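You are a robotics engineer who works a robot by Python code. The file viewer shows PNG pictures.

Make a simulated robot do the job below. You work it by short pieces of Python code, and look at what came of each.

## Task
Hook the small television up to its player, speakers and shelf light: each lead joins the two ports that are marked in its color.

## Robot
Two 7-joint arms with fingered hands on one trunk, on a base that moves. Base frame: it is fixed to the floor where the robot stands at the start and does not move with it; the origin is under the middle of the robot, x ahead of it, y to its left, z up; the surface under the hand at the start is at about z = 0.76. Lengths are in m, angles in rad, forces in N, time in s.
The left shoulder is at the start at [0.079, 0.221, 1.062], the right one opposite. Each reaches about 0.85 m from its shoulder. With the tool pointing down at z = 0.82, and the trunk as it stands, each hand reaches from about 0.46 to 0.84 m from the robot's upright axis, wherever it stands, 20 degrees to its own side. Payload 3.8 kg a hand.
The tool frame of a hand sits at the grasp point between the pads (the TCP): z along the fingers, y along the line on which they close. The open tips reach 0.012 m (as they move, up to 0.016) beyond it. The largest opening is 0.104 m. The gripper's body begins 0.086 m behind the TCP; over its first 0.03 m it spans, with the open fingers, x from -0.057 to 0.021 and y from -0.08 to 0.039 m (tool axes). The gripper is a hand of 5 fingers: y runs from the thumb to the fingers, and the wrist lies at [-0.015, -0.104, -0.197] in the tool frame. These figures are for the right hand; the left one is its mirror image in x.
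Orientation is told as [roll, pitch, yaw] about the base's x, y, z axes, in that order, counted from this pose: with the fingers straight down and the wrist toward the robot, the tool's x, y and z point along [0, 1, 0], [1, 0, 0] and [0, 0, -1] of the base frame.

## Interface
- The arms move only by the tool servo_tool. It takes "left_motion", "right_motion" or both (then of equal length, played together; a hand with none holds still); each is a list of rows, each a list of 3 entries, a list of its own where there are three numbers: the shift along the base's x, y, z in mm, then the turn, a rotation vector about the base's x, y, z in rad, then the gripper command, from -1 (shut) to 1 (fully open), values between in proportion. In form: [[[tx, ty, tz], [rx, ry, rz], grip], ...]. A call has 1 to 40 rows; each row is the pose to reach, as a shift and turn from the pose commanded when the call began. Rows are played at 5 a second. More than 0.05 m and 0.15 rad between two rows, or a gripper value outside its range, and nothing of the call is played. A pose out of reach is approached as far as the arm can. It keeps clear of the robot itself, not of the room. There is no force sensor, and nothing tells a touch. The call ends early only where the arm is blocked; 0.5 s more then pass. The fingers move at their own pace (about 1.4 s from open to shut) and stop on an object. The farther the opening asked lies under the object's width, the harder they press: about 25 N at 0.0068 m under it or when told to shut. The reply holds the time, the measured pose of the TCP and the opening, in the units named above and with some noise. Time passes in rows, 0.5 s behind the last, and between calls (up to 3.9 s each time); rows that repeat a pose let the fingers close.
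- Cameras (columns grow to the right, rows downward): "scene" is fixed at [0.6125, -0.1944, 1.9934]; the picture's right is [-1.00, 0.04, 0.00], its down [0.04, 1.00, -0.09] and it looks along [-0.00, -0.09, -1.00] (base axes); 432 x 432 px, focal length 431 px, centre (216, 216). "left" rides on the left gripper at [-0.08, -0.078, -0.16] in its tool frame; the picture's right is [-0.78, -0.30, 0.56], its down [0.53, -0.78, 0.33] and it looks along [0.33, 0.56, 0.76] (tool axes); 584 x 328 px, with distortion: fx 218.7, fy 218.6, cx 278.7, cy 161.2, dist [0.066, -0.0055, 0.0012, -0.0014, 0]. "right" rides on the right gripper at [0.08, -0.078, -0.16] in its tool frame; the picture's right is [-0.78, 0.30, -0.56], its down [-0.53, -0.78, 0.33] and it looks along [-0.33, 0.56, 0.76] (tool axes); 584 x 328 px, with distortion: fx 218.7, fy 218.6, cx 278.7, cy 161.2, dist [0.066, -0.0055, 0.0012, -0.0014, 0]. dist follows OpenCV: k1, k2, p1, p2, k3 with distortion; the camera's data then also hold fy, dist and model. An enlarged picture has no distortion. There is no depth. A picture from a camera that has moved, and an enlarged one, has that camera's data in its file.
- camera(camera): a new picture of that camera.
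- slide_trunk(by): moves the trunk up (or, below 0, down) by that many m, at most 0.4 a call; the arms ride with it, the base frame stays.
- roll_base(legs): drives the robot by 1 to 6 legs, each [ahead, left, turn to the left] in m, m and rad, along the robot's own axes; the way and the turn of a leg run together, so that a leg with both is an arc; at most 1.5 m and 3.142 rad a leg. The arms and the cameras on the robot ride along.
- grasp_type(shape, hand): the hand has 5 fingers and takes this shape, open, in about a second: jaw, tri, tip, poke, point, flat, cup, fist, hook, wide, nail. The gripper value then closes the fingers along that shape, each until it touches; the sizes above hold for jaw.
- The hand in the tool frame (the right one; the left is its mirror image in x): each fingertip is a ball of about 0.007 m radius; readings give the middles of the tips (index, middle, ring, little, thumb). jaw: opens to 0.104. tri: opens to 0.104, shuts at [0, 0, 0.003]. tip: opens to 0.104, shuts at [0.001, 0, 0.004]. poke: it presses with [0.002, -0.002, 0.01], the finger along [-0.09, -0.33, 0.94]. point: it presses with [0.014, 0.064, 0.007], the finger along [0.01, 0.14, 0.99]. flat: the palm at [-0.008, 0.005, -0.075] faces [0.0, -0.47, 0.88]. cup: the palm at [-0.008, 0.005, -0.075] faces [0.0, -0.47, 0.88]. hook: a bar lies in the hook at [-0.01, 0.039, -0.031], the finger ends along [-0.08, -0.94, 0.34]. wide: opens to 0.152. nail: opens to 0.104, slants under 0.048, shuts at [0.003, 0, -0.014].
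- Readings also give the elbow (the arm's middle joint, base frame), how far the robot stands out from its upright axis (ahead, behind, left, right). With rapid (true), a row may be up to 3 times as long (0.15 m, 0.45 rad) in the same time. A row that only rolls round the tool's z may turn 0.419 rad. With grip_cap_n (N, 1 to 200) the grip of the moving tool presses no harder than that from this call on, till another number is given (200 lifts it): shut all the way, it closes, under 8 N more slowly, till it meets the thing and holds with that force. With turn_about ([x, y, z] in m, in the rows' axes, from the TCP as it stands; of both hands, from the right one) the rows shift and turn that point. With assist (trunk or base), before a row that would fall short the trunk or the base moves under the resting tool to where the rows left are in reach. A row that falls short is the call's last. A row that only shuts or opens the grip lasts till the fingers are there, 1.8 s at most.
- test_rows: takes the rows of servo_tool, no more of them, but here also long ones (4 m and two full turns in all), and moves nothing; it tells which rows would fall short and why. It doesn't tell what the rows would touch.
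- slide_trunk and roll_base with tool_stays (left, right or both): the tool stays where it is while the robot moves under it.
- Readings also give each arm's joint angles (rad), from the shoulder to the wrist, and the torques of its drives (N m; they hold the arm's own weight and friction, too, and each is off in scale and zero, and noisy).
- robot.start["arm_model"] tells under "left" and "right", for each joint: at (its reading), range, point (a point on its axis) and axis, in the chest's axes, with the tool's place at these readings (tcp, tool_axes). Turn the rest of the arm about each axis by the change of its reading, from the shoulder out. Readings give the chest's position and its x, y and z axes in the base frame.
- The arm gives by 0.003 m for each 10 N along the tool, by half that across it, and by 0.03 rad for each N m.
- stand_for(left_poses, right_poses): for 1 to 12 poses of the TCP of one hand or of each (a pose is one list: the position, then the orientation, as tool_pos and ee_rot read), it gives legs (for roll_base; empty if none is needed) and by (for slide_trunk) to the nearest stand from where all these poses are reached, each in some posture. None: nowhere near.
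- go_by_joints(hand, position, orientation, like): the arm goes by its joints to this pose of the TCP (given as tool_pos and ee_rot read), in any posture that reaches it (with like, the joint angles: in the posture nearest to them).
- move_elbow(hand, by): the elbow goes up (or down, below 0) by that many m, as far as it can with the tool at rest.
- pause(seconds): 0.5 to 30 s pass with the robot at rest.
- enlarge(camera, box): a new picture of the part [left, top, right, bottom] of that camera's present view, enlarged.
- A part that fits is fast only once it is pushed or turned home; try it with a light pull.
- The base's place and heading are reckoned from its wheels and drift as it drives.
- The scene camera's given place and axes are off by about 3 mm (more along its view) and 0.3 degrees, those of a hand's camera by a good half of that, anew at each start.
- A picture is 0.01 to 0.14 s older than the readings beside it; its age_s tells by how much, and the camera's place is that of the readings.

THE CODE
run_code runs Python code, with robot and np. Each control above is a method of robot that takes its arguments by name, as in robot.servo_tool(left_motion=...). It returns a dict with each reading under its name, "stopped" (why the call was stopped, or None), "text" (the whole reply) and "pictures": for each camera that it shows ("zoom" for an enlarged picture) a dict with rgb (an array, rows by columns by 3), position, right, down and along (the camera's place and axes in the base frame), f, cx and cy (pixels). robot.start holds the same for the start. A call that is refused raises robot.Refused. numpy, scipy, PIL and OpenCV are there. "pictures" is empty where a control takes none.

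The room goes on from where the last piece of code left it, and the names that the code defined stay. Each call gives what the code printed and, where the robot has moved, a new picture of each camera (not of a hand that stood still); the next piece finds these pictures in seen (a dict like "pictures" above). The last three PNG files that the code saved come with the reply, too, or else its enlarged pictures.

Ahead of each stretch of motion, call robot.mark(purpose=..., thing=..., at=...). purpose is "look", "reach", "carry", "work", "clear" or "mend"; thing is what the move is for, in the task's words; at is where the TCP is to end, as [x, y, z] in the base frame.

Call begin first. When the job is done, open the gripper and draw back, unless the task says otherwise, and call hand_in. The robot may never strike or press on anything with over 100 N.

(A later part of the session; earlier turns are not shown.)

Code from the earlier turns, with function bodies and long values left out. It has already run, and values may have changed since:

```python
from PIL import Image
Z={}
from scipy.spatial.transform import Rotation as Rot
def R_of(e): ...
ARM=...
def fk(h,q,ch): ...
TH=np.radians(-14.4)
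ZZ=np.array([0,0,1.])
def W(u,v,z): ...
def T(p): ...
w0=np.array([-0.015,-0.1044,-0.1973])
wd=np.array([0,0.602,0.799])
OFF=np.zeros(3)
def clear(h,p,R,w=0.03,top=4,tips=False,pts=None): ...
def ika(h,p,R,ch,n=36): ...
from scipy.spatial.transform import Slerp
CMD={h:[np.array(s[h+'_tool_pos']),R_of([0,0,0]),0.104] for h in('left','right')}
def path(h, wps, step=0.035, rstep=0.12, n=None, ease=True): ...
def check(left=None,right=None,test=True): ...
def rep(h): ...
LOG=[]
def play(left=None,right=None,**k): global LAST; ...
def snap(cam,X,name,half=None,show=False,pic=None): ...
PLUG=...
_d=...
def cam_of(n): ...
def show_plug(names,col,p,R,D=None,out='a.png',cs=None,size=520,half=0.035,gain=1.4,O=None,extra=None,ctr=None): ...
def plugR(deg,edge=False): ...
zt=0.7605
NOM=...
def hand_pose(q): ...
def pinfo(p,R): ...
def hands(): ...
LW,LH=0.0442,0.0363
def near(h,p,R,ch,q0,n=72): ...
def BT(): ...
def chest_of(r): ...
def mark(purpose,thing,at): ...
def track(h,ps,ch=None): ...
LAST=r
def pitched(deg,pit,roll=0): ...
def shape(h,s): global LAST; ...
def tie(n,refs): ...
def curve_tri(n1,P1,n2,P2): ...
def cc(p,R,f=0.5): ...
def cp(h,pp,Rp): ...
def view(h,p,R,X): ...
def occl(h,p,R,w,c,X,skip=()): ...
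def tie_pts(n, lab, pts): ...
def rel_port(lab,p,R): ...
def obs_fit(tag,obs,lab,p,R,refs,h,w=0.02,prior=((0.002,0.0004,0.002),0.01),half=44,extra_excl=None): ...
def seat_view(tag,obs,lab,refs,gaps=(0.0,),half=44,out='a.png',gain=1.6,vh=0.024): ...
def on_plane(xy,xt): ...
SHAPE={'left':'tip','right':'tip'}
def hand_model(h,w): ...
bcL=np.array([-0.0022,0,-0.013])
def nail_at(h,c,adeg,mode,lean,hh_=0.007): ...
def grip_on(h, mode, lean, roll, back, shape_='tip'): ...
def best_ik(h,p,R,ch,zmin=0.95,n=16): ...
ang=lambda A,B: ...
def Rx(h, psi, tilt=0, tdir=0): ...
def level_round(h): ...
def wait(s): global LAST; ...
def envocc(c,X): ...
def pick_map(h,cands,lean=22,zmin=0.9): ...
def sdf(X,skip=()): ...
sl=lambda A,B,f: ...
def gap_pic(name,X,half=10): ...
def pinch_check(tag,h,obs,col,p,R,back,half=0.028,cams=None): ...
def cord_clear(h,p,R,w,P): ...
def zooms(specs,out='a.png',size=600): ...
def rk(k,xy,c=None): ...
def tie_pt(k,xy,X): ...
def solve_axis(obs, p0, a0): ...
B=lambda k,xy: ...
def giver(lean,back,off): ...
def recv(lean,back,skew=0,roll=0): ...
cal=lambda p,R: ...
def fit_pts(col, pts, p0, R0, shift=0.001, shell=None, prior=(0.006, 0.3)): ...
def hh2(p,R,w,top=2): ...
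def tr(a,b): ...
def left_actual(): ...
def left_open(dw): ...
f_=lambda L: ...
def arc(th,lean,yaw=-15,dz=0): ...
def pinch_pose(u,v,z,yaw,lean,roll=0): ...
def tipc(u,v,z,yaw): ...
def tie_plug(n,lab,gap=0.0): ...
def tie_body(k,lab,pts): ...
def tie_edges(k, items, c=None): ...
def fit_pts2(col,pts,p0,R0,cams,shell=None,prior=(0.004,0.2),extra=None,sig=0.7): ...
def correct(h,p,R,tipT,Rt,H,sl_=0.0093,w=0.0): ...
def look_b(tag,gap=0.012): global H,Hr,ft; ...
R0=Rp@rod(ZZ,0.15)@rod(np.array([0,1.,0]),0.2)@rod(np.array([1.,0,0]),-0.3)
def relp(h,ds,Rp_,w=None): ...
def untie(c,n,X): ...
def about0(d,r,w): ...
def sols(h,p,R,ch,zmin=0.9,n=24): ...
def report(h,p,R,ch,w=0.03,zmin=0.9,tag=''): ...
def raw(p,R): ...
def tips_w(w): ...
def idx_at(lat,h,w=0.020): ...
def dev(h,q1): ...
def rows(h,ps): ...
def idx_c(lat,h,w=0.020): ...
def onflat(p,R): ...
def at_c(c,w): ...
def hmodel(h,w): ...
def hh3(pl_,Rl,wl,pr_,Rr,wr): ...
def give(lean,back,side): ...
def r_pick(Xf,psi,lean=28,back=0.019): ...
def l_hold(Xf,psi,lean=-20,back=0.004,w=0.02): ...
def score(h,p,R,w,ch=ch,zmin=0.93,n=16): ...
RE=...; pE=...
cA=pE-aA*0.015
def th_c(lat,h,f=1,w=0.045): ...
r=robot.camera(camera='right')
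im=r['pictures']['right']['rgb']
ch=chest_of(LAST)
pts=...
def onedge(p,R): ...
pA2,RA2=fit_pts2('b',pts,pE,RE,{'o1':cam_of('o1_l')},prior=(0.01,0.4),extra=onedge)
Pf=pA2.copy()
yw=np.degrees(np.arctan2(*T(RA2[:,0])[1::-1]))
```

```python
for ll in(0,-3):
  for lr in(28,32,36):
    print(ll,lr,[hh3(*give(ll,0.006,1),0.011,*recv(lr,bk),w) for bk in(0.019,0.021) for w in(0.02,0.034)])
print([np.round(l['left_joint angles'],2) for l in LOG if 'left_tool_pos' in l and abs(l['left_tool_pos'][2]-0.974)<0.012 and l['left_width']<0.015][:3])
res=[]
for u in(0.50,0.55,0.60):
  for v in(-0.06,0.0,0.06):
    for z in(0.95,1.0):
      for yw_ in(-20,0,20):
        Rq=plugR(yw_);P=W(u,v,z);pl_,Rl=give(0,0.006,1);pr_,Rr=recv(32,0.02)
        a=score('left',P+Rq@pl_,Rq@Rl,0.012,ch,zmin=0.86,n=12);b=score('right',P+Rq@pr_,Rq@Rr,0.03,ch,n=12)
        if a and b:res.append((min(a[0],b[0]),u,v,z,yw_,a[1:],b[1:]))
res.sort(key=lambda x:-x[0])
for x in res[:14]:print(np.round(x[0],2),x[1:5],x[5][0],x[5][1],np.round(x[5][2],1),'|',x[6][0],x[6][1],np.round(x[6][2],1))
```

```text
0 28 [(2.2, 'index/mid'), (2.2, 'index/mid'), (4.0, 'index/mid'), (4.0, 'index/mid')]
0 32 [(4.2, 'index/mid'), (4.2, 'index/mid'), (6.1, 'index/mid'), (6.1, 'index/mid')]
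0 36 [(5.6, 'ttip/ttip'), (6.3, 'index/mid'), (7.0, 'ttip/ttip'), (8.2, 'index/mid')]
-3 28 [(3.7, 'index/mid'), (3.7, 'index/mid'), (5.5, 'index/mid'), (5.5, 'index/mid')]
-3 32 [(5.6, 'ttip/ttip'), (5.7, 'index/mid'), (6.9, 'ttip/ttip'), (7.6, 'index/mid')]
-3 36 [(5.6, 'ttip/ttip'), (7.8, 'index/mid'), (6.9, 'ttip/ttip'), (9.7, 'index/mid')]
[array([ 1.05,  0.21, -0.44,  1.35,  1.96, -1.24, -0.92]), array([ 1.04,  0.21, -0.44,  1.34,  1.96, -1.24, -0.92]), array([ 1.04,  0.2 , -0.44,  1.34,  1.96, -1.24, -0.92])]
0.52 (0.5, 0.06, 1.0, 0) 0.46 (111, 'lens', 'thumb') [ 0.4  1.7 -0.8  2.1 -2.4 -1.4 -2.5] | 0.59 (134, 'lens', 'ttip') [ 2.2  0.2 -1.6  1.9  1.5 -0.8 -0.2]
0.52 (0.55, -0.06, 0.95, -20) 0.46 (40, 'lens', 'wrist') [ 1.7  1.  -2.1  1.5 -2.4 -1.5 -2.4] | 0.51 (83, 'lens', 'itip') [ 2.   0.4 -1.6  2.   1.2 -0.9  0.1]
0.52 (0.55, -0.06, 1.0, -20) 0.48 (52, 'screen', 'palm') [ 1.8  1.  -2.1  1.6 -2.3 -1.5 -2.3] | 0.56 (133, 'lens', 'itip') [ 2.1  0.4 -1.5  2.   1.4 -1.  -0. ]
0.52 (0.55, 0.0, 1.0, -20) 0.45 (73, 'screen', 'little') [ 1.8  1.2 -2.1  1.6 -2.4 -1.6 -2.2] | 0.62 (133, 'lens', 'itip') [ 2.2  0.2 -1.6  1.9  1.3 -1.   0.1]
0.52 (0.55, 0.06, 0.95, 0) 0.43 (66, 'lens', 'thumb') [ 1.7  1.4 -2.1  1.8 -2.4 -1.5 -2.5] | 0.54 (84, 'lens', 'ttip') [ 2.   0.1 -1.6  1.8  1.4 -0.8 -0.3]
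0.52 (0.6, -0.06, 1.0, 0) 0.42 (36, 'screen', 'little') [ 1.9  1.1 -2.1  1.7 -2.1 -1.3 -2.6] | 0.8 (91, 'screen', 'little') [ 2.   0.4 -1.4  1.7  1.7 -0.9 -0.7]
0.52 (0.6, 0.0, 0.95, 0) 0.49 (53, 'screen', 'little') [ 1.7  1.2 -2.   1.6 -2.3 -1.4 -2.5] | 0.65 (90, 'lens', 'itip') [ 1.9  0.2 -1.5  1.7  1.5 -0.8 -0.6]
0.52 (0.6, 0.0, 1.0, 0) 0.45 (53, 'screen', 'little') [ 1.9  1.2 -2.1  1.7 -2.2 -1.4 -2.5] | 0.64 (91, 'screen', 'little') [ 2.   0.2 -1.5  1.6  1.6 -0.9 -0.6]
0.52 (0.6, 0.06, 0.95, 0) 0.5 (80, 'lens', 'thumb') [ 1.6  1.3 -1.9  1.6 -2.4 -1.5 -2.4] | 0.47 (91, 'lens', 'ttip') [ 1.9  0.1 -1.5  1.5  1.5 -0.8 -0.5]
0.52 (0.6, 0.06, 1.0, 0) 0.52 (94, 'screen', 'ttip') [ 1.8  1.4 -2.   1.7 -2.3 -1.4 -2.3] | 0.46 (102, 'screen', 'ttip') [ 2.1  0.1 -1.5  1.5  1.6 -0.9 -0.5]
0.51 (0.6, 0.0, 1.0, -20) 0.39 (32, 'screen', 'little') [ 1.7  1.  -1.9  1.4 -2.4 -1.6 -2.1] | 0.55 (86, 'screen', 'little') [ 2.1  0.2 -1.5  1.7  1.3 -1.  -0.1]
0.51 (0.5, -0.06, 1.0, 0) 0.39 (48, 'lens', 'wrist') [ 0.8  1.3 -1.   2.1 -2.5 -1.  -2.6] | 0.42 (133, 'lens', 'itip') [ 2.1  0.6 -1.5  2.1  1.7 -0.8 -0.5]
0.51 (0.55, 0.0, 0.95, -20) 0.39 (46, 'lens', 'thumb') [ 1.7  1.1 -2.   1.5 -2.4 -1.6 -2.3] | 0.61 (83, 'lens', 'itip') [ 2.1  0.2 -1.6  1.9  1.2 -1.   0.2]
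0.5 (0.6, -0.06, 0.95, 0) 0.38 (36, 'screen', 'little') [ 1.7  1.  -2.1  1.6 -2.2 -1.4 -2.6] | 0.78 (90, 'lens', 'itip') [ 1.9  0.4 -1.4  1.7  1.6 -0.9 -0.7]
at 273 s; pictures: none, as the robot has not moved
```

```python
print(np.round(ARM['left']['rng'].T,2))
for l in LOG[:60]:
    if 'left_tool_pos' in l: print(l['clock'],np.round(l['left_tool_pos'],3),l['left_width'],np.round(l['left_joint angles'],2),'|',np.round(l['right_tool_pos'],3),l['right_width'])
```

```text
[[-1.15 -0.4  -2.57  0.03 -2.86 -2.01 -3.  ]
 [ 2.97  2.57  2.57  2.51  2.86  2.01  3.  ]]
5.2 [0.744 0.13  0.837] 0.0225 [ 1.45  0.36 -0.92  1.02  0.88 -1.15  0.18] | [ 0.395 -0.309  0.932] 0.0288
6.7 [0.758 0.126 0.798] 0.0387 [ 1.47  0.23 -1.18  0.96  0.47 -1.15  0.31] | [ 0.394 -0.309  0.931] 0.0285
8.6 [0.774 0.118 0.786] 0.0381 [ 1.49  0.13 -1.17  0.78  0.46 -1.07  0.27] | [ 0.394 -0.309  0.931] 0.0285
10.1 [0.792 0.113 0.786] 0.0381 [ 1.55 -0.02 -1.16  0.48  0.49 -0.95  0.19] | [ 0.394 -0.309  0.931] 0.0285
11.7 [0.792 0.112 0.787] 0.0369 [ 1.57  0.   -1.23  0.51  0.55 -0.96  0.22] | [ 0.394 -0.309  0.931] 0.0285
13.8 [0.758 0.135 0.801] 0.0265 [ 1.47  0.27 -0.83  0.63  1.21 -1.04 -0.15] | [ 0.394 -0.309  0.931] 0.0285
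16.2 [0.764 0.137 0.775] 0.0061 [ 1.5   0.19 -0.8   0.43  1.23 -0.98 -0.28] | [ 0.394 -0.309  0.931] 0.0285
20.5 [ 0.558 -0.06   0.974] 0.0061 [ 1.05  0.21 -0.44  1.35  1.96 -1.24 -0.92] | [ 0.526 -0.089  1.003] 0.0323
22.2 [ 0.557 -0.061  0.974] 0.0061 [ 1.04  0.21 -0.44  1.34  1.96 -1.24 -0.92] | [ 0.542 -0.068  0.975] 0.0323
23.7 [ 0.558 -0.06   0.973] 0.006 [ 1.04  0.2  -0.44  1.34  1.96 -1.24 -0.92] | [ 0.543 -0.068  0.975] 0.0115
25.9 [ 0.566 -0.027  0.994] 0.0252 [ 1.08  0.25 -0.39  1.33  1.99 -1.3  -0.89] | [ 0.543 -0.069  0.975] 0.0115
30.0 [ 0.566 -0.027  0.994] 0.0252 [ 1.08  0.25 -0.39  1.33  1.99 -1.3  -0.89] | [ 0.54  -0.309  0.837] 0.0115
31.4 [ 0.566 -0.027  0.994] 0.0252 [ 1.08  0.25 -0.39  1.33  1.99 -1.3  -0.89] | [ 0.545 -0.311  0.803] 0.0115
32.7 [ 0.566 -0.027  0.994] 0.0252 [ 1.08  0.25 -0.39  1.33  1.99 -1.3  -0.89] | [ 0.551 -0.312  0.804] 0.0115
33.7 [ 0.565 -0.028  0.995] 0.0252 [ 1.08  0.25 -0.39  1.33  1.99 -1.3  -0.89] | [ 0.554 -0.312  0.803] 0.0115
34.8 [ 0.565 -0.028  0.995] 0.0252 [ 1.08  0.25 -0.39  1.33  1.99 -1.3  -0.89] | [ 0.559 -0.312  0.803] 0.0115
35.4 [ 0.566 -0.027  0.995] 0.0252 [ 1.08  0.25 -0.39  1.33  1.99 -1.3  -0.89] | [ 0.56  -0.314  0.804] 0.0114
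36.3 [ 0.568 -0.028  0.993] 0.0252 [ 1.08  0.25 -0.39  1.33  1.99 -1.3  -0.89] | [ 0.556 -0.314  0.804] 0.0114
38.8 [ 0.566 -0.029  0.994] 0.0252 [ 1.08  0.25 -0.39  1.33  1.99 -1.3  -0.89] | [ 0.54  -0.312  0.894] 0.0333
47.6 [0.729 0.028 0.915] 0.0252 [ 1.18  1.34 -0.85  2.1   0.64 -1.71  2.33] | [ 0.544 -0.306  0.892] 0.0334
49.9 [ 0.756 -0.062  0.796] 0.0245 [ 1.12  0.95 -1.03  1.79  0.34 -1.64  2.43] | [ 0.544 -0.306  0.892] 0.0334
51.6 [ 0.754 -0.065  0.773] 0.0061 [ 1.08  0.93 -1.04  1.76  0.3  -1.61  2.46] | [ 0.544 -0.306  0.892] 0.0334
52.7 [ 0.753 -0.064  0.792] 0.0 [ 1.1   0.94 -1.02  1.79  0.32 -1.65  2.44] | [ 0.544 -0.306  0.892] 0.0334
60.0 [ 0.766 -0.063  0.79 ] 0.0293 [ 1.16  1.04 -1.03  1.74  0.55 -1.38  1.94] | [ 0.544 -0.306  0.892] 0.0334
61.6 [ 0.765 -0.066  0.763] 0.0221 [ 1.12  1.02 -1.04  1.71  0.5  -1.33  1.96] | [ 0.544 -0.306  0.892] 0.0334
64.0 [ 0.766 -0.068  0.754] 0.022 [ 1.16  1.1  -1.09  1.66  0.7  -1.04  1.45] | [ 0.544 -0.306  0.892] 0.0334
64.7 [ 0.766 -0.068  0.753] 0.0225 [ 1.15  1.1  -1.09  1.66  0.69 -1.04  1.46] | [ 0.544 -0.306  0.892] 0.0334
65.4 [ 0.766 -0.068  0.754] 0.0113 [ 1.15  1.1  -1.09  1.66  0.69 -1.04  1.46] | [ 0.544 -0.306  0.892] 0.0334
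66.5 [ 0.764 -0.068  0.775] 0.0079 [ 1.18  1.11 -1.06  1.69  0.73 -1.09  1.43] | [ 0.544 -0.306  0.892] 0.0334
67.3 [ 0.765 -0.068  0.776] 0.0063 [ 1.18  1.11 -1.06  1.69  0.73 -1.09  1.43] | [ 0.544 -0.306  0.892] 0.0334
70.8 [0.809 0.113 0.793] 0.0049 [ 1.26  1.08 -1.02  1.39  0.67 -1.71  2.02] | [ 0.544 -0.306  0.892] 0.0334
71.7 [0.821 0.11  0.786] 0.0049 [ 1.31  0.99 -1.03  1.24  0.65 -1.71  1.94] | [ 0.544 -0.306  0.892] 0.0334
72.8 [0.831 0.108 0.787] 0.005 [ 1.33  0.96 -1.04  1.19  0.63 -1.7   1.92] | [ 0.544 -0.305  0.892] 0.0334
73.9 [0.838 0.106 0.789] 0.0049 [ 1.35  0.93 -1.04  1.13  0.62 -1.68  1.9 ] | [ 0.544 -0.305  0.893] 0.0334
74.6 [0.84  0.105 0.788] 0.0047 [ 1.35  0.92 -1.04  1.11  0.61 -1.68  1.89] | [ 0.544 -0.305  0.893] 0.0334
75.5 [0.837 0.105 0.788] 0.0047 [ 1.34  0.94 -1.03  1.16  0.62 -1.69  1.9 ] | [ 0.546 -0.306  0.893] 0.0334
77.4 [0.813 0.114 0.83 ] 0.0281 [ 1.37  1.06 -1.04  1.36  0.67 -1.77  1.86] | [ 0.544 -0.304  0.893] 0.0334
81.4 [0.683 0.096 0.847] 0.0385 [ 1.18  1.68 -1.05  2.2   0.82 -1.16  0.65] | [ 0.544 -0.305  0.893] 0.0334
82.3 [0.683 0.097 0.847] 0.1023 [ 1.18  1.68 -1.06  2.2   0.82 -1.15  0.65] | [ 0.544 -0.304  0.893] 0.0334
84.5 [0.691 0.127 0.774] 0.0298 [ 1.16  1.76 -1.27  2.02  1.01 -0.68  0.59] | [ 0.544 -0.305  0.893] 0.0334
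86.0 [0.691 0.126 0.774] 0.0106 [ 1.16  1.76 -1.27  2.02  1.01 -0.68  0.59] | [ 0.544 -0.304  0.893] 0.0334
90.3 [ 0.434 -0.266  0.922] 0.0103 [ 1.55  0.76 -1.12  2.15  1.31 -1.24  0.2 ] | [ 0.448 -0.428  0.861] 0.0334
92.7 [ 0.326 -0.34   0.81 ] 0.0103 [ 1.44  0.39 -1.54  2.19  0.49 -1.24  0.55] | [ 0.448 -0.428  0.861] 0.0334
93.8 [ 0.34  -0.344  0.8  ] 0.0103 [ 1.45  0.4  -1.56  2.15  0.5  -1.22  0.55] | [ 0.448 -0.428  0.861] 0.0334
95.0 [ 0.348 -0.348  0.802] 0.0103 [ 1.45  0.4  -1.54  2.13  0.52 -1.19  0.52] | [ 0.446 -0.427  0.861] 0.0334
95.5 [ 0.349 -0.347  0.802] 0.0104 [ 1.45  0.41 -1.54  2.13  0.52 -1.18  0.52] | [ 0.446 -0.427  0.861] 0.0334
96.8 [ 0.349 -0.347  0.802] 0.0104 [ 1.45  0.41 -1.55  2.13  0.52 -1.18  0.52] | [ 0.463 -0.392  0.847] 0.0339
97.7 [ 0.356 -0.348  0.802] 0.0104 [ 1.45  0.42 -1.54  2.12  0.53 -1.16  0.5 ] | [ 0.463 -0.392  0.847] 0.0323
99.0 [ 0.352 -0.347  0.803] 0.0099 [ 1.45  0.41 -1.54  2.13  0.51 -1.19  0.52] | [ 0.464 -0.392  0.847] 0.0339
101.8 [ 0.357 -0.331  0.884] 0.035 [ 1.58  0.46 -1.35  2.17  0.9  -1.28  0.41] | [ 0.462 -0.403  0.876] 0.0319
107.6 [ 0.782 -0.032  0.824] 0.035 [ 1.4   0.96 -1.15  1.57  0.65 -1.67  1.97] | [ 0.459 -0.413  0.884] 0.0319
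108.5 [ 0.782 -0.032  0.824] 0.0979 [ 1.4   0.96 -1.15  1.58  0.65 -1.66  1.97] | [ 0.46  -0.413  0.884] 0.0319
110.6 [ 0.79  -0.039  0.753] 0.0229 [ 1.29  0.89 -1.18  1.46  0.57 -1.54  2.02] | [ 0.459 -0.413  0.884] 0.0319
111.5 [ 0.79  -0.039  0.753] 0.0139 [ 1.29  0.89 -1.17  1.46  0.57 -1.54  2.02] | [ 0.459 -0.413  0.884] 0.0319
112.4 [ 0.791 -0.038  0.774] 0.0085 [ 1.34  0.91 -1.19  1.48  0.6  -1.57  2.  ] | [ 0.46  -0.413  0.884] 0.0319
115.9 [ 0.578 -0.083  0.966] 0.0057 [ 1.    1.53 -0.7   1.9   2.36 -1.2   1.96] | [ 0.531 -0.084  0.992] 0.0269
117.8 [ 0.578 -0.083  0.966] 0.006 [ 1.    1.53 -0.7   1.9   2.36 -1.2   1.96] | [ 0.571 -0.065  0.968] 0.023
120.2 [ 0.578 -0.083  0.966] 0.006 [ 1.    1.53 -0.7   1.9   2.36 -1.2   1.96] | [ 0.571 -0.065  0.968] 0.0046
121.2 [ 0.578 -0.083  0.966] 0.006 [ 1.    1.53 -0.7   1.9   2.36 -1.2   1.96] | [ 0.571 -0.065  0.969] 0.0045
123.7 [ 0.596 -0.043  0.968] 0.0241 [ 0.98  1.61 -0.7   1.83  2.45 -1.26  1.82] | [ 0.57  -0.067  0.968] 0.0
at 273 s; pictures: none, as the robot has not moved
```

```python
l=[l for l in LOG if l.get('clock')==23.7][0]
print(l['left_ee_rot'],l['right_ee_rot'],np.round(l['right_joint angles'],2))
Ry=R_of(l['left_ee_rot']);print('left axes',np.round([T(Ry[:,i]) for i in range(3)],2));Ry=R_of(l['right_ee_rot']);print('right axes',np.round([T(Ry[:,i]) for i in range(3)],2))
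qL0=np.array([1.3,0.94,-0.98,1.08,1.75,-1.16,-0.96]);qR0=np.array(LAST['right_joint angles'])
res=[]
for u in(0.55,0.60):
  for v in(0.0,0.06):
    for z in(0.95,):
      for yw_ in(-10,10,25):
       for ro in(30,45,60):
        Rq=pitched(yw_,0,ro);P=W(u,v,z);pl_,Rl=give(0,0.006,1);pr_,Rr=recv(32,0.02)
        a=near('left',P+Rq@pl_,Rq@Rl,ch,qL0,24);b=near('right',P+Rq@pr_,Rq@Rr,ch,qR0,24)
        if a and b:
            ca=clear('left',P+Rq@pl_,Rq@Rl,0.012,1,pts=fk('left',a[1],ch)[2])[0];cb=clear('right',P+Rq@pr_,Rq@Rr,0.03,1,pts=fk('right',b[1],ch)[2])[0]
            res.append((min(a[0],b[0]),u,v,z,yw_,ro,a,b,ca,cb))
res.sort(key=lambda x:-x[0])
for x in res[:16]:print(np.round(x[0],2),x[1:6],round(x[6][0],2),np.round(x[6][1],1),x[8],'|',round(x[7][0],2),np.round(x[7][1],1),x[9])
```

```text
[-0.349, -0.936, -1.354] [-0.448, -0.712, 1.63] [ 1.55  1.14 -1.31  1.91  2.67 -0.56 -1.56]
left axes [[ 0.14 -0.7   0.7 ]
 [ 0.95 -0.11 -0.3 ]
 [ 0.28  0.7   0.65]]
right axes [[-0.05  0.84  0.54]
 [-0.85  0.25 -0.47]
 [-0.52 -0.49  0.7 ]]
0.54 (0.6, 0.0, 0.95, -10, 60) 0.54 [ 1.1  1.1 -0.7  1.7  2.3 -1.2 -1.1] (31, 'screen', 'little') | 0.66 [ 1.   0.4 -1.   1.9  1.7 -0.2 -1.1] (60, 'player', 'arm')
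0.46 (0.55, 0.0, 0.95, -10, 60) 0.57 [ 0.8  1.2 -0.4  1.9  2.3 -1.1 -1. ] (79, 'lens', 'ttip') | 0.46 [ 1.2  0.6 -1.3  2.1  2.   0.1 -1.2] (66, 'lens', 'thumb')
0.42 (0.55, 0.0, 0.95, -10, 45) 0.53 [ 0.5  1.  -0.1  1.9  2.3 -1.2 -1.1] (77, 'lens', 'ttip') | 0.42 [ 2.   0.6 -1.9  2.1  2.4  0.3 -1.2] (71, 'lens', 'ttip')
0.37 (0.6, 0.06, 0.95, -10, 30) 0.43 [ 0.5  0.8  0.1  1.6  2.4 -1.5 -1.3] (68, 'table', 'arm') | 0.37 [ 2.4  0.1 -2.2  1.8  2.5  0.3 -0.8] (81, 'lens', 'ttip')
0.35 (0.6, 0.0, 0.95, 10, 60) 0.52 [ 1.2  1.4 -0.9  2.   2.3 -0.7 -0.9] (45, 'screen', 'little') | 0.35 [ 1.1  0.4 -1.   1.6  2.5 -0.6 -1.7] (51, 'player', 'arm')
0.33 (0.55, 0.06, 0.95, -10, 60) 0.33 [ 0.7  1.4 -0.3  1.9  2.5 -1.2 -1.2] (81, 'lens', 'ttip') | 0.52 [ 1.4  0.4 -1.5  2.   2.3  0.3 -1.4] (55, 'lens', 'wrist')
0.31 (0.6, 0.0, 0.95, 10, 45) 0.52 [ 0.4  1.   0.   2.   2.1 -0.9 -0.9] (51, 'screen', 'little') | 0.31 [ 1.5  0.4 -1.3  1.6  2.6 -0.5 -1.7] (79, 'lens', 'thumb')
0.3 (0.6, 0.0, 0.95, 25, 45) 0.3 [ 0.2  0.7  0.2  2.2  1.6 -0.9 -0.5] (62, 'screen', 'little') | 0.31 [ 1.4  0.3 -1.2  1.3  2.6 -1.  -1.7] (54, 'screen', 'wrist')
0.29 (0.55, 0.06, 0.95, -10, 45) 0.49 [ 0.4  0.8  0.2  1.8  2.2 -1.5 -1. ] (67, 'table', 'arm') | 0.29 [ 2.   0.4 -1.9  2.   2.6  0.4 -1.3] (71, 'lens', 'ttip')
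0.29 (0.6, 0.06, 0.95, -10, 60) 0.29 [ 1.3  1.3 -1.   1.7  2.6 -1.2 -1.3] (63, 'screen', 'little') | 0.72 [ 1.3  0.3 -1.4  1.8  2.1  0.1 -1.3] (48, 'lens', 'wrist')
0.29 (0.6, 0.06, 0.95, 10, 60) 0.55 [ 0.4  1.   0.2  2.   1.9 -1.2 -0.7] (75, 'screen', 'ring') | 0.29 [ 1.2  0.2 -1.1  1.5  2.6 -0.5 -1.8] (52, 'player', 'arm')
0.28 (0.6, 0.06, 0.95, 25, 45) 0.35 [ 0.2  0.7  0.4  2.2  1.7 -1.  -0.7] (82, 'table', 'arm') | 0.28 [ 1.5  0.2 -1.3  1.3  2.6 -0.9 -1.8] (54, 'screen', 'wrist')
0.28 (0.6, 0.06, 0.95, 10, 30) 0.62 [ 0.3  0.5  0.4  1.9  2.1 -1.3 -1.1] (44, 'table', 'arm') | 0.28 [ 1.9  0.3 -1.7  1.6  2.6 -0.4 -1.5] (83, 'lens', 'ttip')
0.28 (0.6, 0.06, 0.95, 10, 45) 0.57 [ 0.3  0.7  0.3  1.9  2.  -1.2 -0.9] (70, 'table', 'arm') | 0.28 [ 1.5  0.3 -1.4  1.6  2.6 -0.4 -1.7] (79, 'lens', 'thumb')
0.27 (0.6, 0.0, 0.95, 10, 30) 0.57 [ 0.3  0.5  0.2  1.9  2.  -1.1 -1. ] (42, 'table', 'arm') | 0.27 [ 1.8  0.4 -1.6  1.6  2.6 -0.5 -1.6] (83, 'lens', 'ttip')
0.26 (0.55, 0.0, 0.95, 10, 60) 0.32 [ 0.4  1.   0.1  2.2  1.8 -1.1 -0.5] (79, 'lens', 'ttip') | 0.26 [ 1.1  0.5 -1.1  1.8  2.6 -0.5 -1.8] (61, 'player', 'arm')
at 273 s; pictures: none, as the robot has not moved
```

```python
print(R0)
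import types
# list the globals that each helper depends on and that are short names
deps={}
for n,f in list(globals().items()):
    if isinstance(f,types.FunctionType):
        def gl(c):
            import dis
            s={i.argval for i in dis.get_instructions(c) if i.opname=='LOAD_GLOBAL'}
            for k in c.co_consts:
                if isinstance(k,types.CodeType):s|=gl(k)
            return s
        for g in gl(f.__code__):
            if g in globals() and not isinstance(globals()[g],(types.FunctionType,types.ModuleType,type)):deps.setdefault(g,[]).append(n)
for g,v in sorted(deps.items()):print(g,v[:8])
```

```text
[[ 0.9712  0.0697  0.2277]
 [-0.1312  0.9546  0.2674]
 [-0.1987 -0.2896  0.9363]]
AL ['hh2']
ARM ['fk', 'ik', 'ika', 'track']
BASEID ['snap', 'now', 'BT', 'rebox']
Bmid ['at_h']
C0 ['about0']
CL ['vcam']
CMD ['path', 'rows', 'rep', 'play', 'bias', 'rel', 'to_cmd', 'resync']
CR ['tri3', 'pair', 'curve_tri', 'tie_pts', 'pinch_check', 'zooms', 'rk', 'tie_pt']
CUR ['devkey']
DEPOCH ['devkey']
DEV ['devkey', 'labpose']
DEV0 ['labpose']
ENV ['_sdf0']
EX ['grip_on', 'recv', 'give']
H ['at_h', 'cc', 'cal', 'look_b']
Hl ['hh2', 'idx_c', 'at_c', 'th_c']
INH ['hand_for', 'plug_now', 'fit_inhand', 'tip_cmd', 'level_round']
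LAB ['find_label', 'labpose', 'BA', 'lab_snap', 'find_hole', 'holes', 'port', 'fl0']
LAST ['meas', 'rep', 'snap', 'force', 'track', 'postures', 'jpath', 'fit_inhand']
LH ['corners']
LOG ['play', 'gbj', 'shape', 'wait']
LW ['corners']
Lv ['arc']
NOM ['corr', 'hand_pose', 'own_view', 'view']
OBS ['find_label', 'showobs', 'BA', 'find_hole', 'fl0', 'gap_look', 'f', 'tie']
OFF ['sdf', '_sdf0']
PAR ['BA', 'cam_of', 'hand_pose', 'holes', 'f', 'BT']
PIN ['tcp_for', 'handmask', 'own_view']
PINN ['nailpose']
PLUG ['fit_plug', 'show_plug', 'fl0', 'status', 'tip_cmd', 'rel_port', 'seat_view', 'pinch_check']
PT0 ['BA', 'add_plug_pts', 'find_hole', 'holes', 'f']
PTS ['BA', 'add_plug_pts', 'find_hole', 'holes', 'f']
Py ['look_b']
R ['toolxy', 't2', 't3', 't4', 't5']
R0 ['R_of', 'e_of']
RA_ ['idx_at', 'idx_c', 'at_c', 'th_c']
Rh ['on_plane']
Rp ['about0']
SHAPE ['hand_model', 'pick_map']
TH ['stand']
U ['W', 'T', 'dirT', 'sdf', '_sdf0']
V ['W', 'T', 'dirT', 'sdf', '_sdf0']
Xm ['look_b']
Xp ['look_b']
Z ['zoom', 'crop', 'find_label', 'showobs', 'BA', 'cam_of', 'sil_obs', 'show_plug']
ZK ['zooms', 'rk', 'tie_pt', 'fit_pts', 'tie_body', 'tie_edges']
ZZ ['W', 'grip_R', 'corners', 'labpose', 'plugR', 'circ', 'roll_of', 'handover']
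_d ['body_pts']
ag ['nailpose']
ap ['spk_state']
ay ['look_b']
bc ['at_h']
bcL ['nail_at']
c ['on_plane', 'about0']
cA ['idx_at', 'idx_c', 'th_c']
ch ['pick_map', 'dev']
ch0 ['chest_at']
ft ['look_b', 'idx_c', 'th_c']
lA ['idx_at', 'idx_c', 'th_c']
mid ['pinch_pose', 'arc']
mid0 ['at_c']
nL ['hh2']
offc ['tipc']
p ['toolxy', 't2', 't3', 't4', 't5']
ph ['on_plane']
pin ['nailpose']
rear7 ['spk_state']
robot ['zoom', 'check', 'play', 'snap_avg', 'now', 'scene_shift', 'mark', '_za']
s ['cam_local', 'vcam']
sc ['plen']
tipT ['arc']
w0 ['_hm_tip']
wd ['_hm_tip']
zt ['plen', 'at_h', 'spk_state', 'nail_at', 'onflat', 'r_pick', 'l_hold', 'onedge']
at 273 s; pictures: none, as the robot has not moved
```

```python
_R00=np.array([[0,1.,0],[1,0,0],[0,0,-1]])
def R_of(e): return Rot.from_euler('xyz',e).as_matrix()@_R00
def e_of(R): return Rot.from_matrix(R@_R00.T).as_euler('xyz')
rep('left');rep('right')
print(w0,wd,np.shape(_d),OFF,LW,LH,TH,zt,bcL,SHAPE)
```

```text
left T [0.7523 0.1136 0.7876] err mm [-0.1  0.7 -0.6] rot [ 0.001  0.003 -0.004] w 0.0441 q [ 1.18  1.15 -1.    1.54  1.57 -0.82 -1.  ] elb [0.38 0.38 0.99]
right T [ 0.498  -0.3007  0.9438] err mm [-0.8 -0.3 -0. ] rot [-0.001  0.004  0.004] w 0.0093 q [ 2.02  0.91 -1.64  1.62  2.35 -1.36 -1.66] elb [ 0.19 -0.51  1.1 ]
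[-0.015  -0.1044 -0.1973] [0.    0.602 0.799] (16, 3) [0. 0. 0.] 0.0442 0.0363 -0.25132741228718347 0.7605 [-0.0022  0.     -0.013 ] {'left': 'tip', 'right': 'tip'}
at 273 s; pictures: none, as the robot has not moved
```

```python
l=[l for l in LOG if l.get('clock')==23.7][0]
for h in('left','right'):
    Ry=R_of(l[h+'_ee_rot']);print(h,np.round([T(Ry[:,i]) for i in range(3)],2).tolist())
LEANL,LEANR=-2,32
res=[]
for u in(0.54,0.58):
  for v in(-0.02,0.02,0.06):
    for z in(0.94,0.98):
      for yw_ in(-10,0,10):
       for ro in(45,55,65):
        Rq=pitched(yw_,0,ro);P=W(u,v,z);pl_,Rl=give(LEANL,0.006,1);pr_,Rr=recv(LEANR,0.02)
        A_=[x for x in ika('left',P+Rq@pl_,Rq@Rl,ch,20) if x[1][4]>0 and x[1][5]<0 and x[2][2]>0.88];B_=[x for x in ika('right',P+Rq@pr_,Rq@Rr,ch,20) if x[1][4]>0 and x[1][5]<-0.25 and x[2][2]>0.88]
        if A_ and B_:
            a=max(A_,key=lambda x:x[0]);b=max(B_,key=lambda x:x[0])
            ca=clear('left',P+Rq@pl_,Rq@Rl,0.012,1,pts=fk('left',a[1],ch)[2])[0];cb=clear('right',P+Rq@pr_,Rq@Rr,0.03,1,pts=fk('right',b[1],ch)[2])[0]
            res.append((min(a[0],b[0]),u,v,z,yw_,ro,a,b,ca,cb))
res.sort(key=lambda x:-x[0])
for x in res[:16]:print(np.round(x[0],2),x[1:6],round(x[6][0],2),np.round(x[6][1],1),x[8],'|',round(x[7][0],2),np.round(x[7][1],1),x[9])
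```

```text
left [[0.96, 0.18, -0.2], [0.27, -0.53, 0.81], [0.04, -0.83, -0.56]]
right [[-0.94, -0.01, -0.33], [-0.23, 0.72, 0.65], [0.23, 0.69, -0.68]]
0.65 (0.58, 0.06, 0.98, 0, 55) 0.65 [ 0.5  1.   0.1  1.9  2.2 -1.3 -0.9] (84, 'screen', 'little') | 0.66 [ 1.1  0.3 -1.   1.8  1.6 -0.4 -0.9] (85, 'player', 'arm')
0.62 (0.58, 0.02, 0.94, 0, 55) 0.62 [ 0.6  1.  -0.1  1.9  2.1 -1.2 -0.9] (63, 'screen', 'little') | 0.63 [ 1.2  0.4 -1.2  1.8  2.2 -0.3 -1.5] (58, 'lens', 'thumb')
0.61 (0.58, -0.02, 0.98, 0, 55) 0.61 [ 0.7  0.8 -0.   1.9  1.9 -1.3 -0.7] (52, 'screen', 'palm') | 0.65 [ 1.2  0.5 -1.1  1.9  2.2 -0.3 -1.3] (98, 'lens', 'thumb')
0.61 (0.58, -0.02, 0.94, 0, 55) 0.61 [ 0.7  1.  -0.3  1.9  2.1 -1.1 -0.9] (52, 'screen', 'palm') | 0.61 [ 1.1  0.5 -1.1  1.8  2.2 -0.4 -1.5] (58, 'lens', 'thumb')
0.59 (0.58, -0.02, 0.98, 0, 45) 0.59 [ 0.6  1.  -0.2  1.9  2.3 -1.  -1. ] (53, 'screen', 'little') | 0.64 [ 1.3  0.5 -1.1  1.9  1.8 -0.4 -1. ] (102, 'lens', 'ttip')
0.56 (0.58, 0.02, 0.98, 0, 45) 0.56 [ 0.5  1.   0.   1.9  2.3 -1.1 -1. ] (67, 'screen', 'little') | 0.66 [ 1.4  0.4 -1.2  1.9  1.7 -0.4 -0.8] (102, 'lens', 'ttip')
0.55 (0.58, -0.02, 0.94, 0, 45) 0.55 [ 0.6  1.  -0.2  1.9  2.3 -1.  -1.1] (53, 'screen', 'little') | 0.66 [ 1.2  0.5 -1.1  1.9  1.9 -0.4 -1.1] (63, 'lens', 'ttip')
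0.55 (0.58, 0.02, 0.98, -10, 55) 0.61 [ 0.8  1.  -0.3  1.7  2.3 -1.4 -1. ] (54, 'screen', 'little') | 0.55 [ 1.1  0.4 -1.   2.   1.  -0.3 -0.3] (98, 'lens', 'thumb')
0.55 (0.58, 0.06, 0.98, -10, 55) 0.55 [ 0.7  1.  -0.1  1.7  2.3 -1.5 -1. ] (78, 'screen', 'little') | 0.6 [ 1.1  0.3 -1.1  1.9  0.7 -0.3 -0. ] (93, 'lens', 'wrist')
0.54 (0.58, 0.02, 0.98, -10, 45) 0.55 [ 0.7  0.8  0.   1.7  2.2 -1.5 -0.9] (59, 'screen', 'little') | 0.54 [ 1.4  0.5 -1.3  2.   0.8 -0.3  0.1] (102, 'lens', 'ttip')
0.54 (0.58, 0.06, 0.98, 0, 45) 0.54 [ 0.4  1.   0.2  1.8  2.3 -1.2 -1. ] (90, 'screen', 'little') | 0.7 [ 1.4  0.4 -1.3  1.8  1.5 -0.3 -0.6] (102, 'lens', 'ttip')
0.54 (0.58, 0.02, 0.94, 0, 45) 0.54 [ 0.4  1.  -0.   1.9  2.3 -1.1 -1.1] (67, 'screen', 'little') | 0.68 [ 1.3  0.4 -1.2  1.8  1.7 -0.3 -1. ] (63, 'lens', 'ttip')
0.53 (0.58, -0.02, 0.94, -10, 45) 0.66 [ 0.7  0.8 -0.1  1.7  2.1 -1.3 -1. ] (44, 'screen', 'palm') | 0.53 [ 1.3  0.6 -1.2  2.   1.1 -0.3 -0.3] (63, 'lens', 'ttip')
0.52 (0.58, 0.06, 0.94, 10, 45) 0.52 [ 0.1  1.   0.3  2.   2.2 -1.  -1. ] (74, 'lens', 'ttip') | 0.7 [ 1.3  0.3 -1.2  1.7  2.1 -0.5 -1.3] (64, 'lens', 'ttip')
0.52 (0.58, 0.06, 0.94, 0, 45) 0.52 [ 0.3  1.   0.1  1.8  2.3 -1.2 -1.1] (74, 'lens', 'ttip') | 0.72 [ 1.3  0.3 -1.3  1.8  1.6 -0.3 -0.8] (63, 'lens', 'ttip')
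0.52 (0.54, 0.06, 0.94, 0, 45) 0.52 [ 0.1  1.   0.3  2.   2.3 -1.2 -1.1] (69, 'lens', 'ttip') | 0.55 [ 1.1  0.3 -1.1  2.   1.2 -0.5 -0.6] (61, 'lens', 'ttip')
at 273 s; pictures: none, as the robot has not moved
```

```python
Hn=hands();off=Hn['left'][0]-CMD['left'][0];print('cam-cmd',np.round(1000*T(off),1))
Rq=plugR(20.5);Pf=pA2.copy();Pf[2]=zt+0.0098
p_,R_=grip_on('left','L',LEANL,0,0.0062);pg=Pf+Rq@p_;Rg=Rq@R_
pgc=pg-off*0.7
R1=Slerp([0,1],Rot.from_matrix([CMD['left'][1],Rg]))(0.55).as_matrix()
ps=path('left',[(pgc+ZZ*0.020-Rq[:,1]*0.002,R1,0.036),(pgc+ZZ*0.008,Rg,0.028),(pgc+ZZ*0.001,Rg,0.028)],step=0.012,rstep=0.09)
for p,R,w in ps:
    it,tt=tips_w(w);print(np.round(1000*Rq.T@(p+off+R@it-Pf)),np.round(1000*Rq.T@(p+off+R@tt-Pf)))
check(left=ps);_=track('left',ps)
```

```text
cam-cmd [-0.1  0.2  0.5]
[-20. -41.  18.] [-11.  18.  18.]
[-15. -37.  20.] [-7. 20. 20.]
[-10. -33.  20.] [-4. 22. 21.]
[ -7. -29.  20.] [-3. 23. 21.]
[ -7. -27.  18.] [-4. 23. 19.]
[ -6. -25.  14.] [-5. 22. 14.]
[ -6. -23.   8.] [-6. 21.  9.]
[ -6. -23.   1.] [-6. 21.  2.]
left 8 rows; min clear ((14, 'table', 'index'), 7)
every row is in reach
left fingertips at the last pose, as now bent (base frame): [[0.775, -0.088, 0.771], [0.781, -0.055, 0.821], [0.798, -0.049, 0.829], [0.809, -0.046, 0.835], [0.769, -0.029, 0.772]]
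left track: unreachable [] min margin 0.87 max jump 0.08 min clear (14, 'table', 'index') end elbow [0.43 0.32 1.  ] q [ 1.42  0.95 -1.19  1.03  1.9  -1.13 -0.99]
at 273 s; pictures: scene
```

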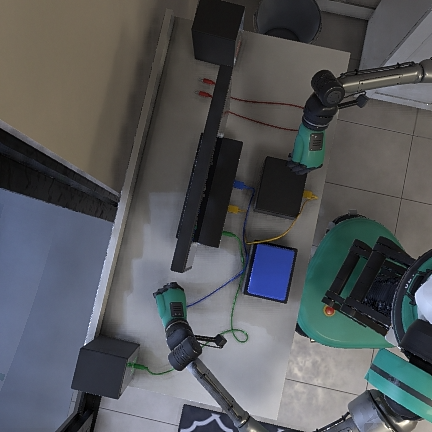

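```python
mark('reach','blue lead plug for the shelf light',pg)
play(left=ps)
snap('left',Pf-Rq[:,0]*0.012,'o2_l',half=36)
Hn=hands();print(np.round(1000*Rq.T@(Hn['left'][0]-pg),1))
show_plug(['o2_l'],'b',pA2,RA2,out='b.png',size=800,gain=2.0,half=0.035)
```

```text
left T [0.7625 0.1311 0.775 ] err mm [ 0.2 -0.1  0.3] rot [ 0.002 -0.004  0.001] w 0.0262 q [ 1.33  0.93 -1.01  1.04  1.78 -1.18 -0.97] elb [0.43 0.32 0.98]
[ 2.  -1.7  0.7]
at 275 s; pictures: scene, left, b.png
```

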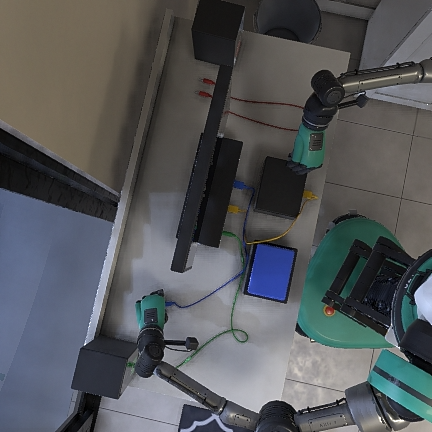

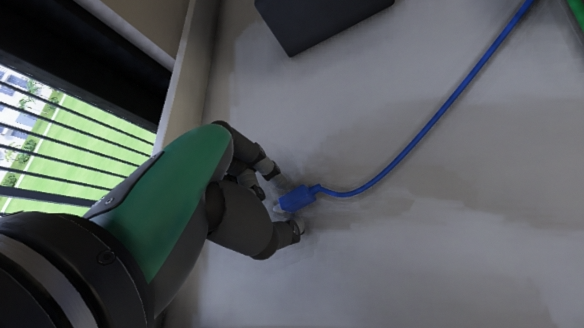

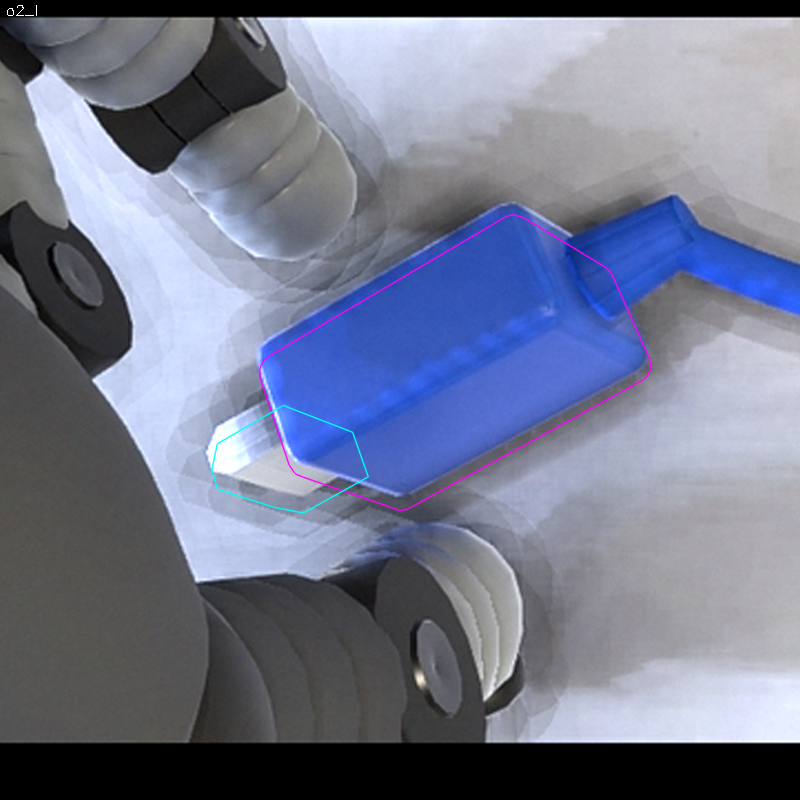

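```python
Xc=pA2-RA2[:,0]*0.008
zooms({'o2':('o2_l',Xc,0.035,2.0)},size=800)
pts={'o2':[(262,347),(330,306),(420,254),(505,204),(540,217),(570,238),(632,318),(648,356),(580,398),(490,447),(402,495),(350,480),(296,461),(278,410)]}
pA3,RA3=fit_pts2('b',pts,pA2,RA2,{'o2':cam_of('o2_l')},prior=(0.005,0.2),extra=onedge)
print(pinfo(pA3,RA3))
Hl_=hand_pose(Z['o2_l']) if False else Hn['left']
c=cam_of('o2_l');M=np.array([c['right'],c['down'],c['along']]).T;Rh_=M@NOM['left'][1].T;ph_=c['position']-Rh_@NOM['left'][0]
Rq3=plugR(np.degrees(np.arctan2(*T(RA3[:,0])[1::-1])))
print('pinch centre in plug frame',np.round(1000*Rq3.T@(ph_+Rh_@[0,-0.002,0.0038]-pA3),1),'rot',np.round(np.degrees(Rot.from_matrix(Rq3.T@Rh_@R_.T).as_rotvec()),1))
print(LAST['left_fingertips'][0],LAST['left_fingertips'][4])
ft_=LAST['left_fingertips'];ci=ph_+Rh_@ft_[0];ct=ph_+Rh_@ft_[4];a_=np.linspace(0,6.3,30)
circ_=lambda X:np.array([X+0.007*(c['right']*np.cos(t)+c['down']*np.sin(t)) for t in a_])
show_plug(['o2_l'],'b',pA3,RA3,out='b.png',size=800,gain=2.0,half=0.035,extra=[(circ_(ci),(255,0,0),True),(circ_(ct),(255,0,0),True)])
```

```text
res [ 0.1  0.1  0.1  0.7 -0.6 -1.6 -0.5  0.7 -0.6 -0.4  0.  -0.1  0.3 -2.3 -1.4  1.1  0.1] sd [0.17 0.17 0.39] [0.5 0.4 0.7]
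front [0.7675 0.1341 0.7696] yaw 20.4 pitch 1.2 roll 89.6
pinch centre in plug frame [-3.6  0.4  3.4] rot [ 0.  -0.3  0.1]
[-0.0002, 0.0211, 0.0041] [-0.0001, -0.0219, 0.0031]
at 275 s; pictures: a.png, b.png
```

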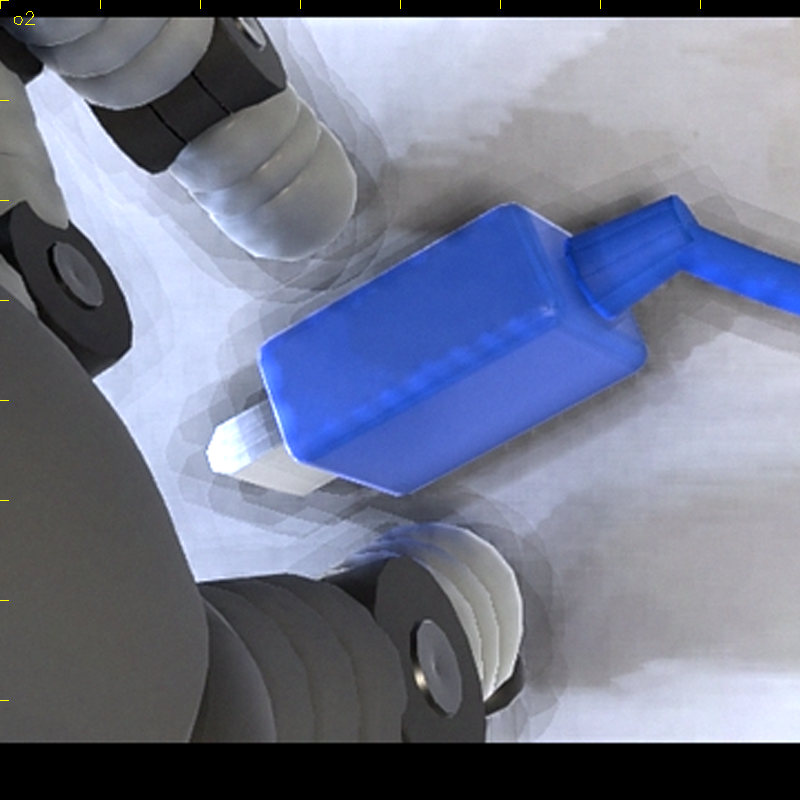

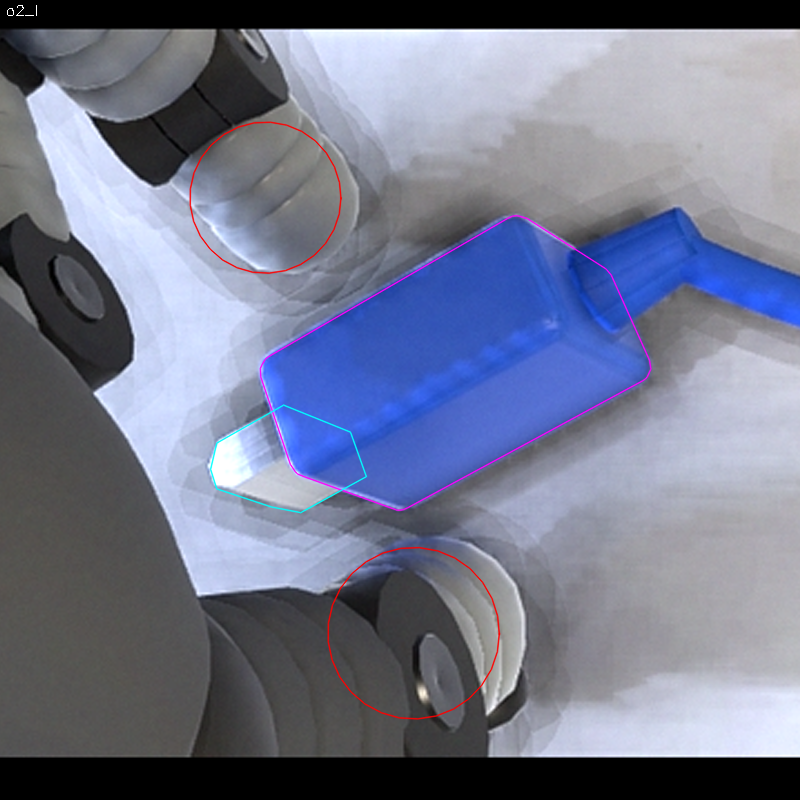

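```python
ph_,Rh_=hand_pose(Z['o2_l'])
e=Rq3.T@(ph_+Rh_@[0,-0.001,0.0038]-pA3);print('pinch centre in plug frame',np.round(1000*e,1))
ci=ph_+Rh_@ft_[0];ct=ph_+Rh_@ft_[4]
show_plug(['o2_l'],'b',pA3,RA3,out='b.png',size=700,gain=2.0,half=0.035,extra=[(circ_(ci),(255,0,0),True),(circ_(ct),(255,0,0),True)])
```

```text
pinch centre in plug frame [-4.  -1.5  1.4]
at 275 s; pictures: b.png
```

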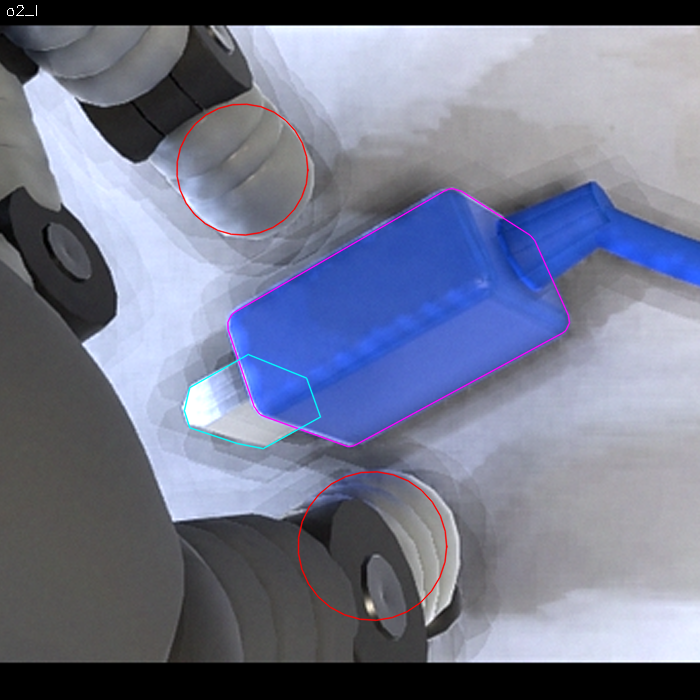

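```python
ps=relp('left',[(-2.2,1.2,-1.3)],Rq3,w=0.02)+relp('left',[(-2.2,1.2,-1.3)]*3,Rq3,w=0.0)
play(left=ps,grip_cap_n=200)
print(LAST['left_fingertips'][0],LAST['left_fingertips'][4])
snap('left',Pf-Rq[:,0]*0.012,'o3_l',half=36)
show_plug(['o3_l'],'b',pA3,RA3,out='b.png',size=700,gain=2.0,half=0.035)
```

```text
left T [0.7592 0.1312 0.7722] err mm [-0.6 -0.3 -1.2] rot [ 0.002 -0.004  0.001] w 0.0144 q [ 1.32  0.94 -1.01  1.06  1.79 -1.18 -0.96] elb [0.42 0.33 0.98]
[-0.0012, 0.0084, 0.0011] [0.0006, -0.0111, 0.0015]
at 277 s; pictures: scene, left, b.png
```

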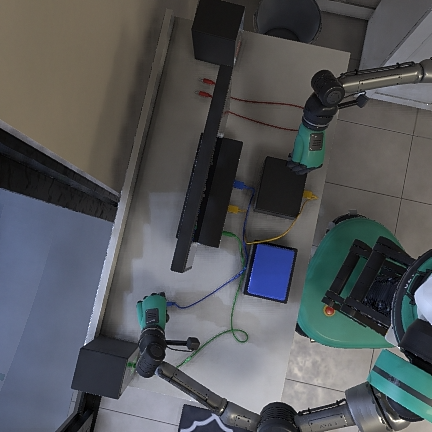

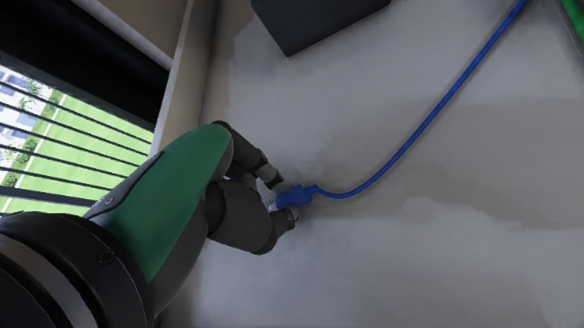

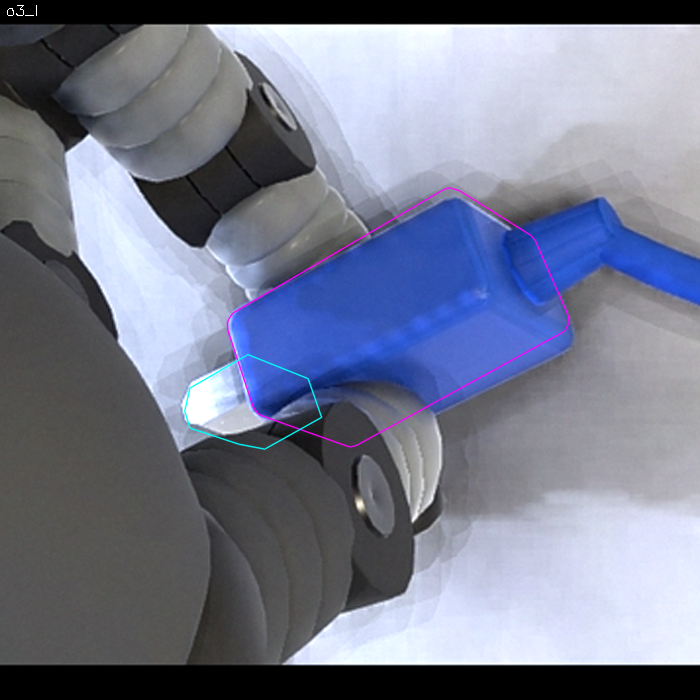

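```python
r=robot.camera(camera='left');print({k:r[k] for k in r if k in('clock','left_width','left_fingertips')})
print([ (l['clock'],l['left_width'],l['left_fingertips'][0],l['left_fingertips'][4]) for l in LOG if l.get('clock') in(16.2,20.5,23.7)])
zooms({'o3':('o3_l',Xc,0.035,2.0)},size=800)
```

```text
{}
[(16.2, 0.0061, [-0.0013, 0.0108, 0.0043], [-0.0001, -0.0093, 0.0028]), (20.5, 0.0061, [-0.0013, 0.0108, 0.0043], [-0.0009, -0.0084, 0.0038]), (23.7, 0.006, [-0.0013, 0.0108, 0.0043], [-0.0009, -0.0084, 0.0038])]
at 277 s; pictures: a.png
```

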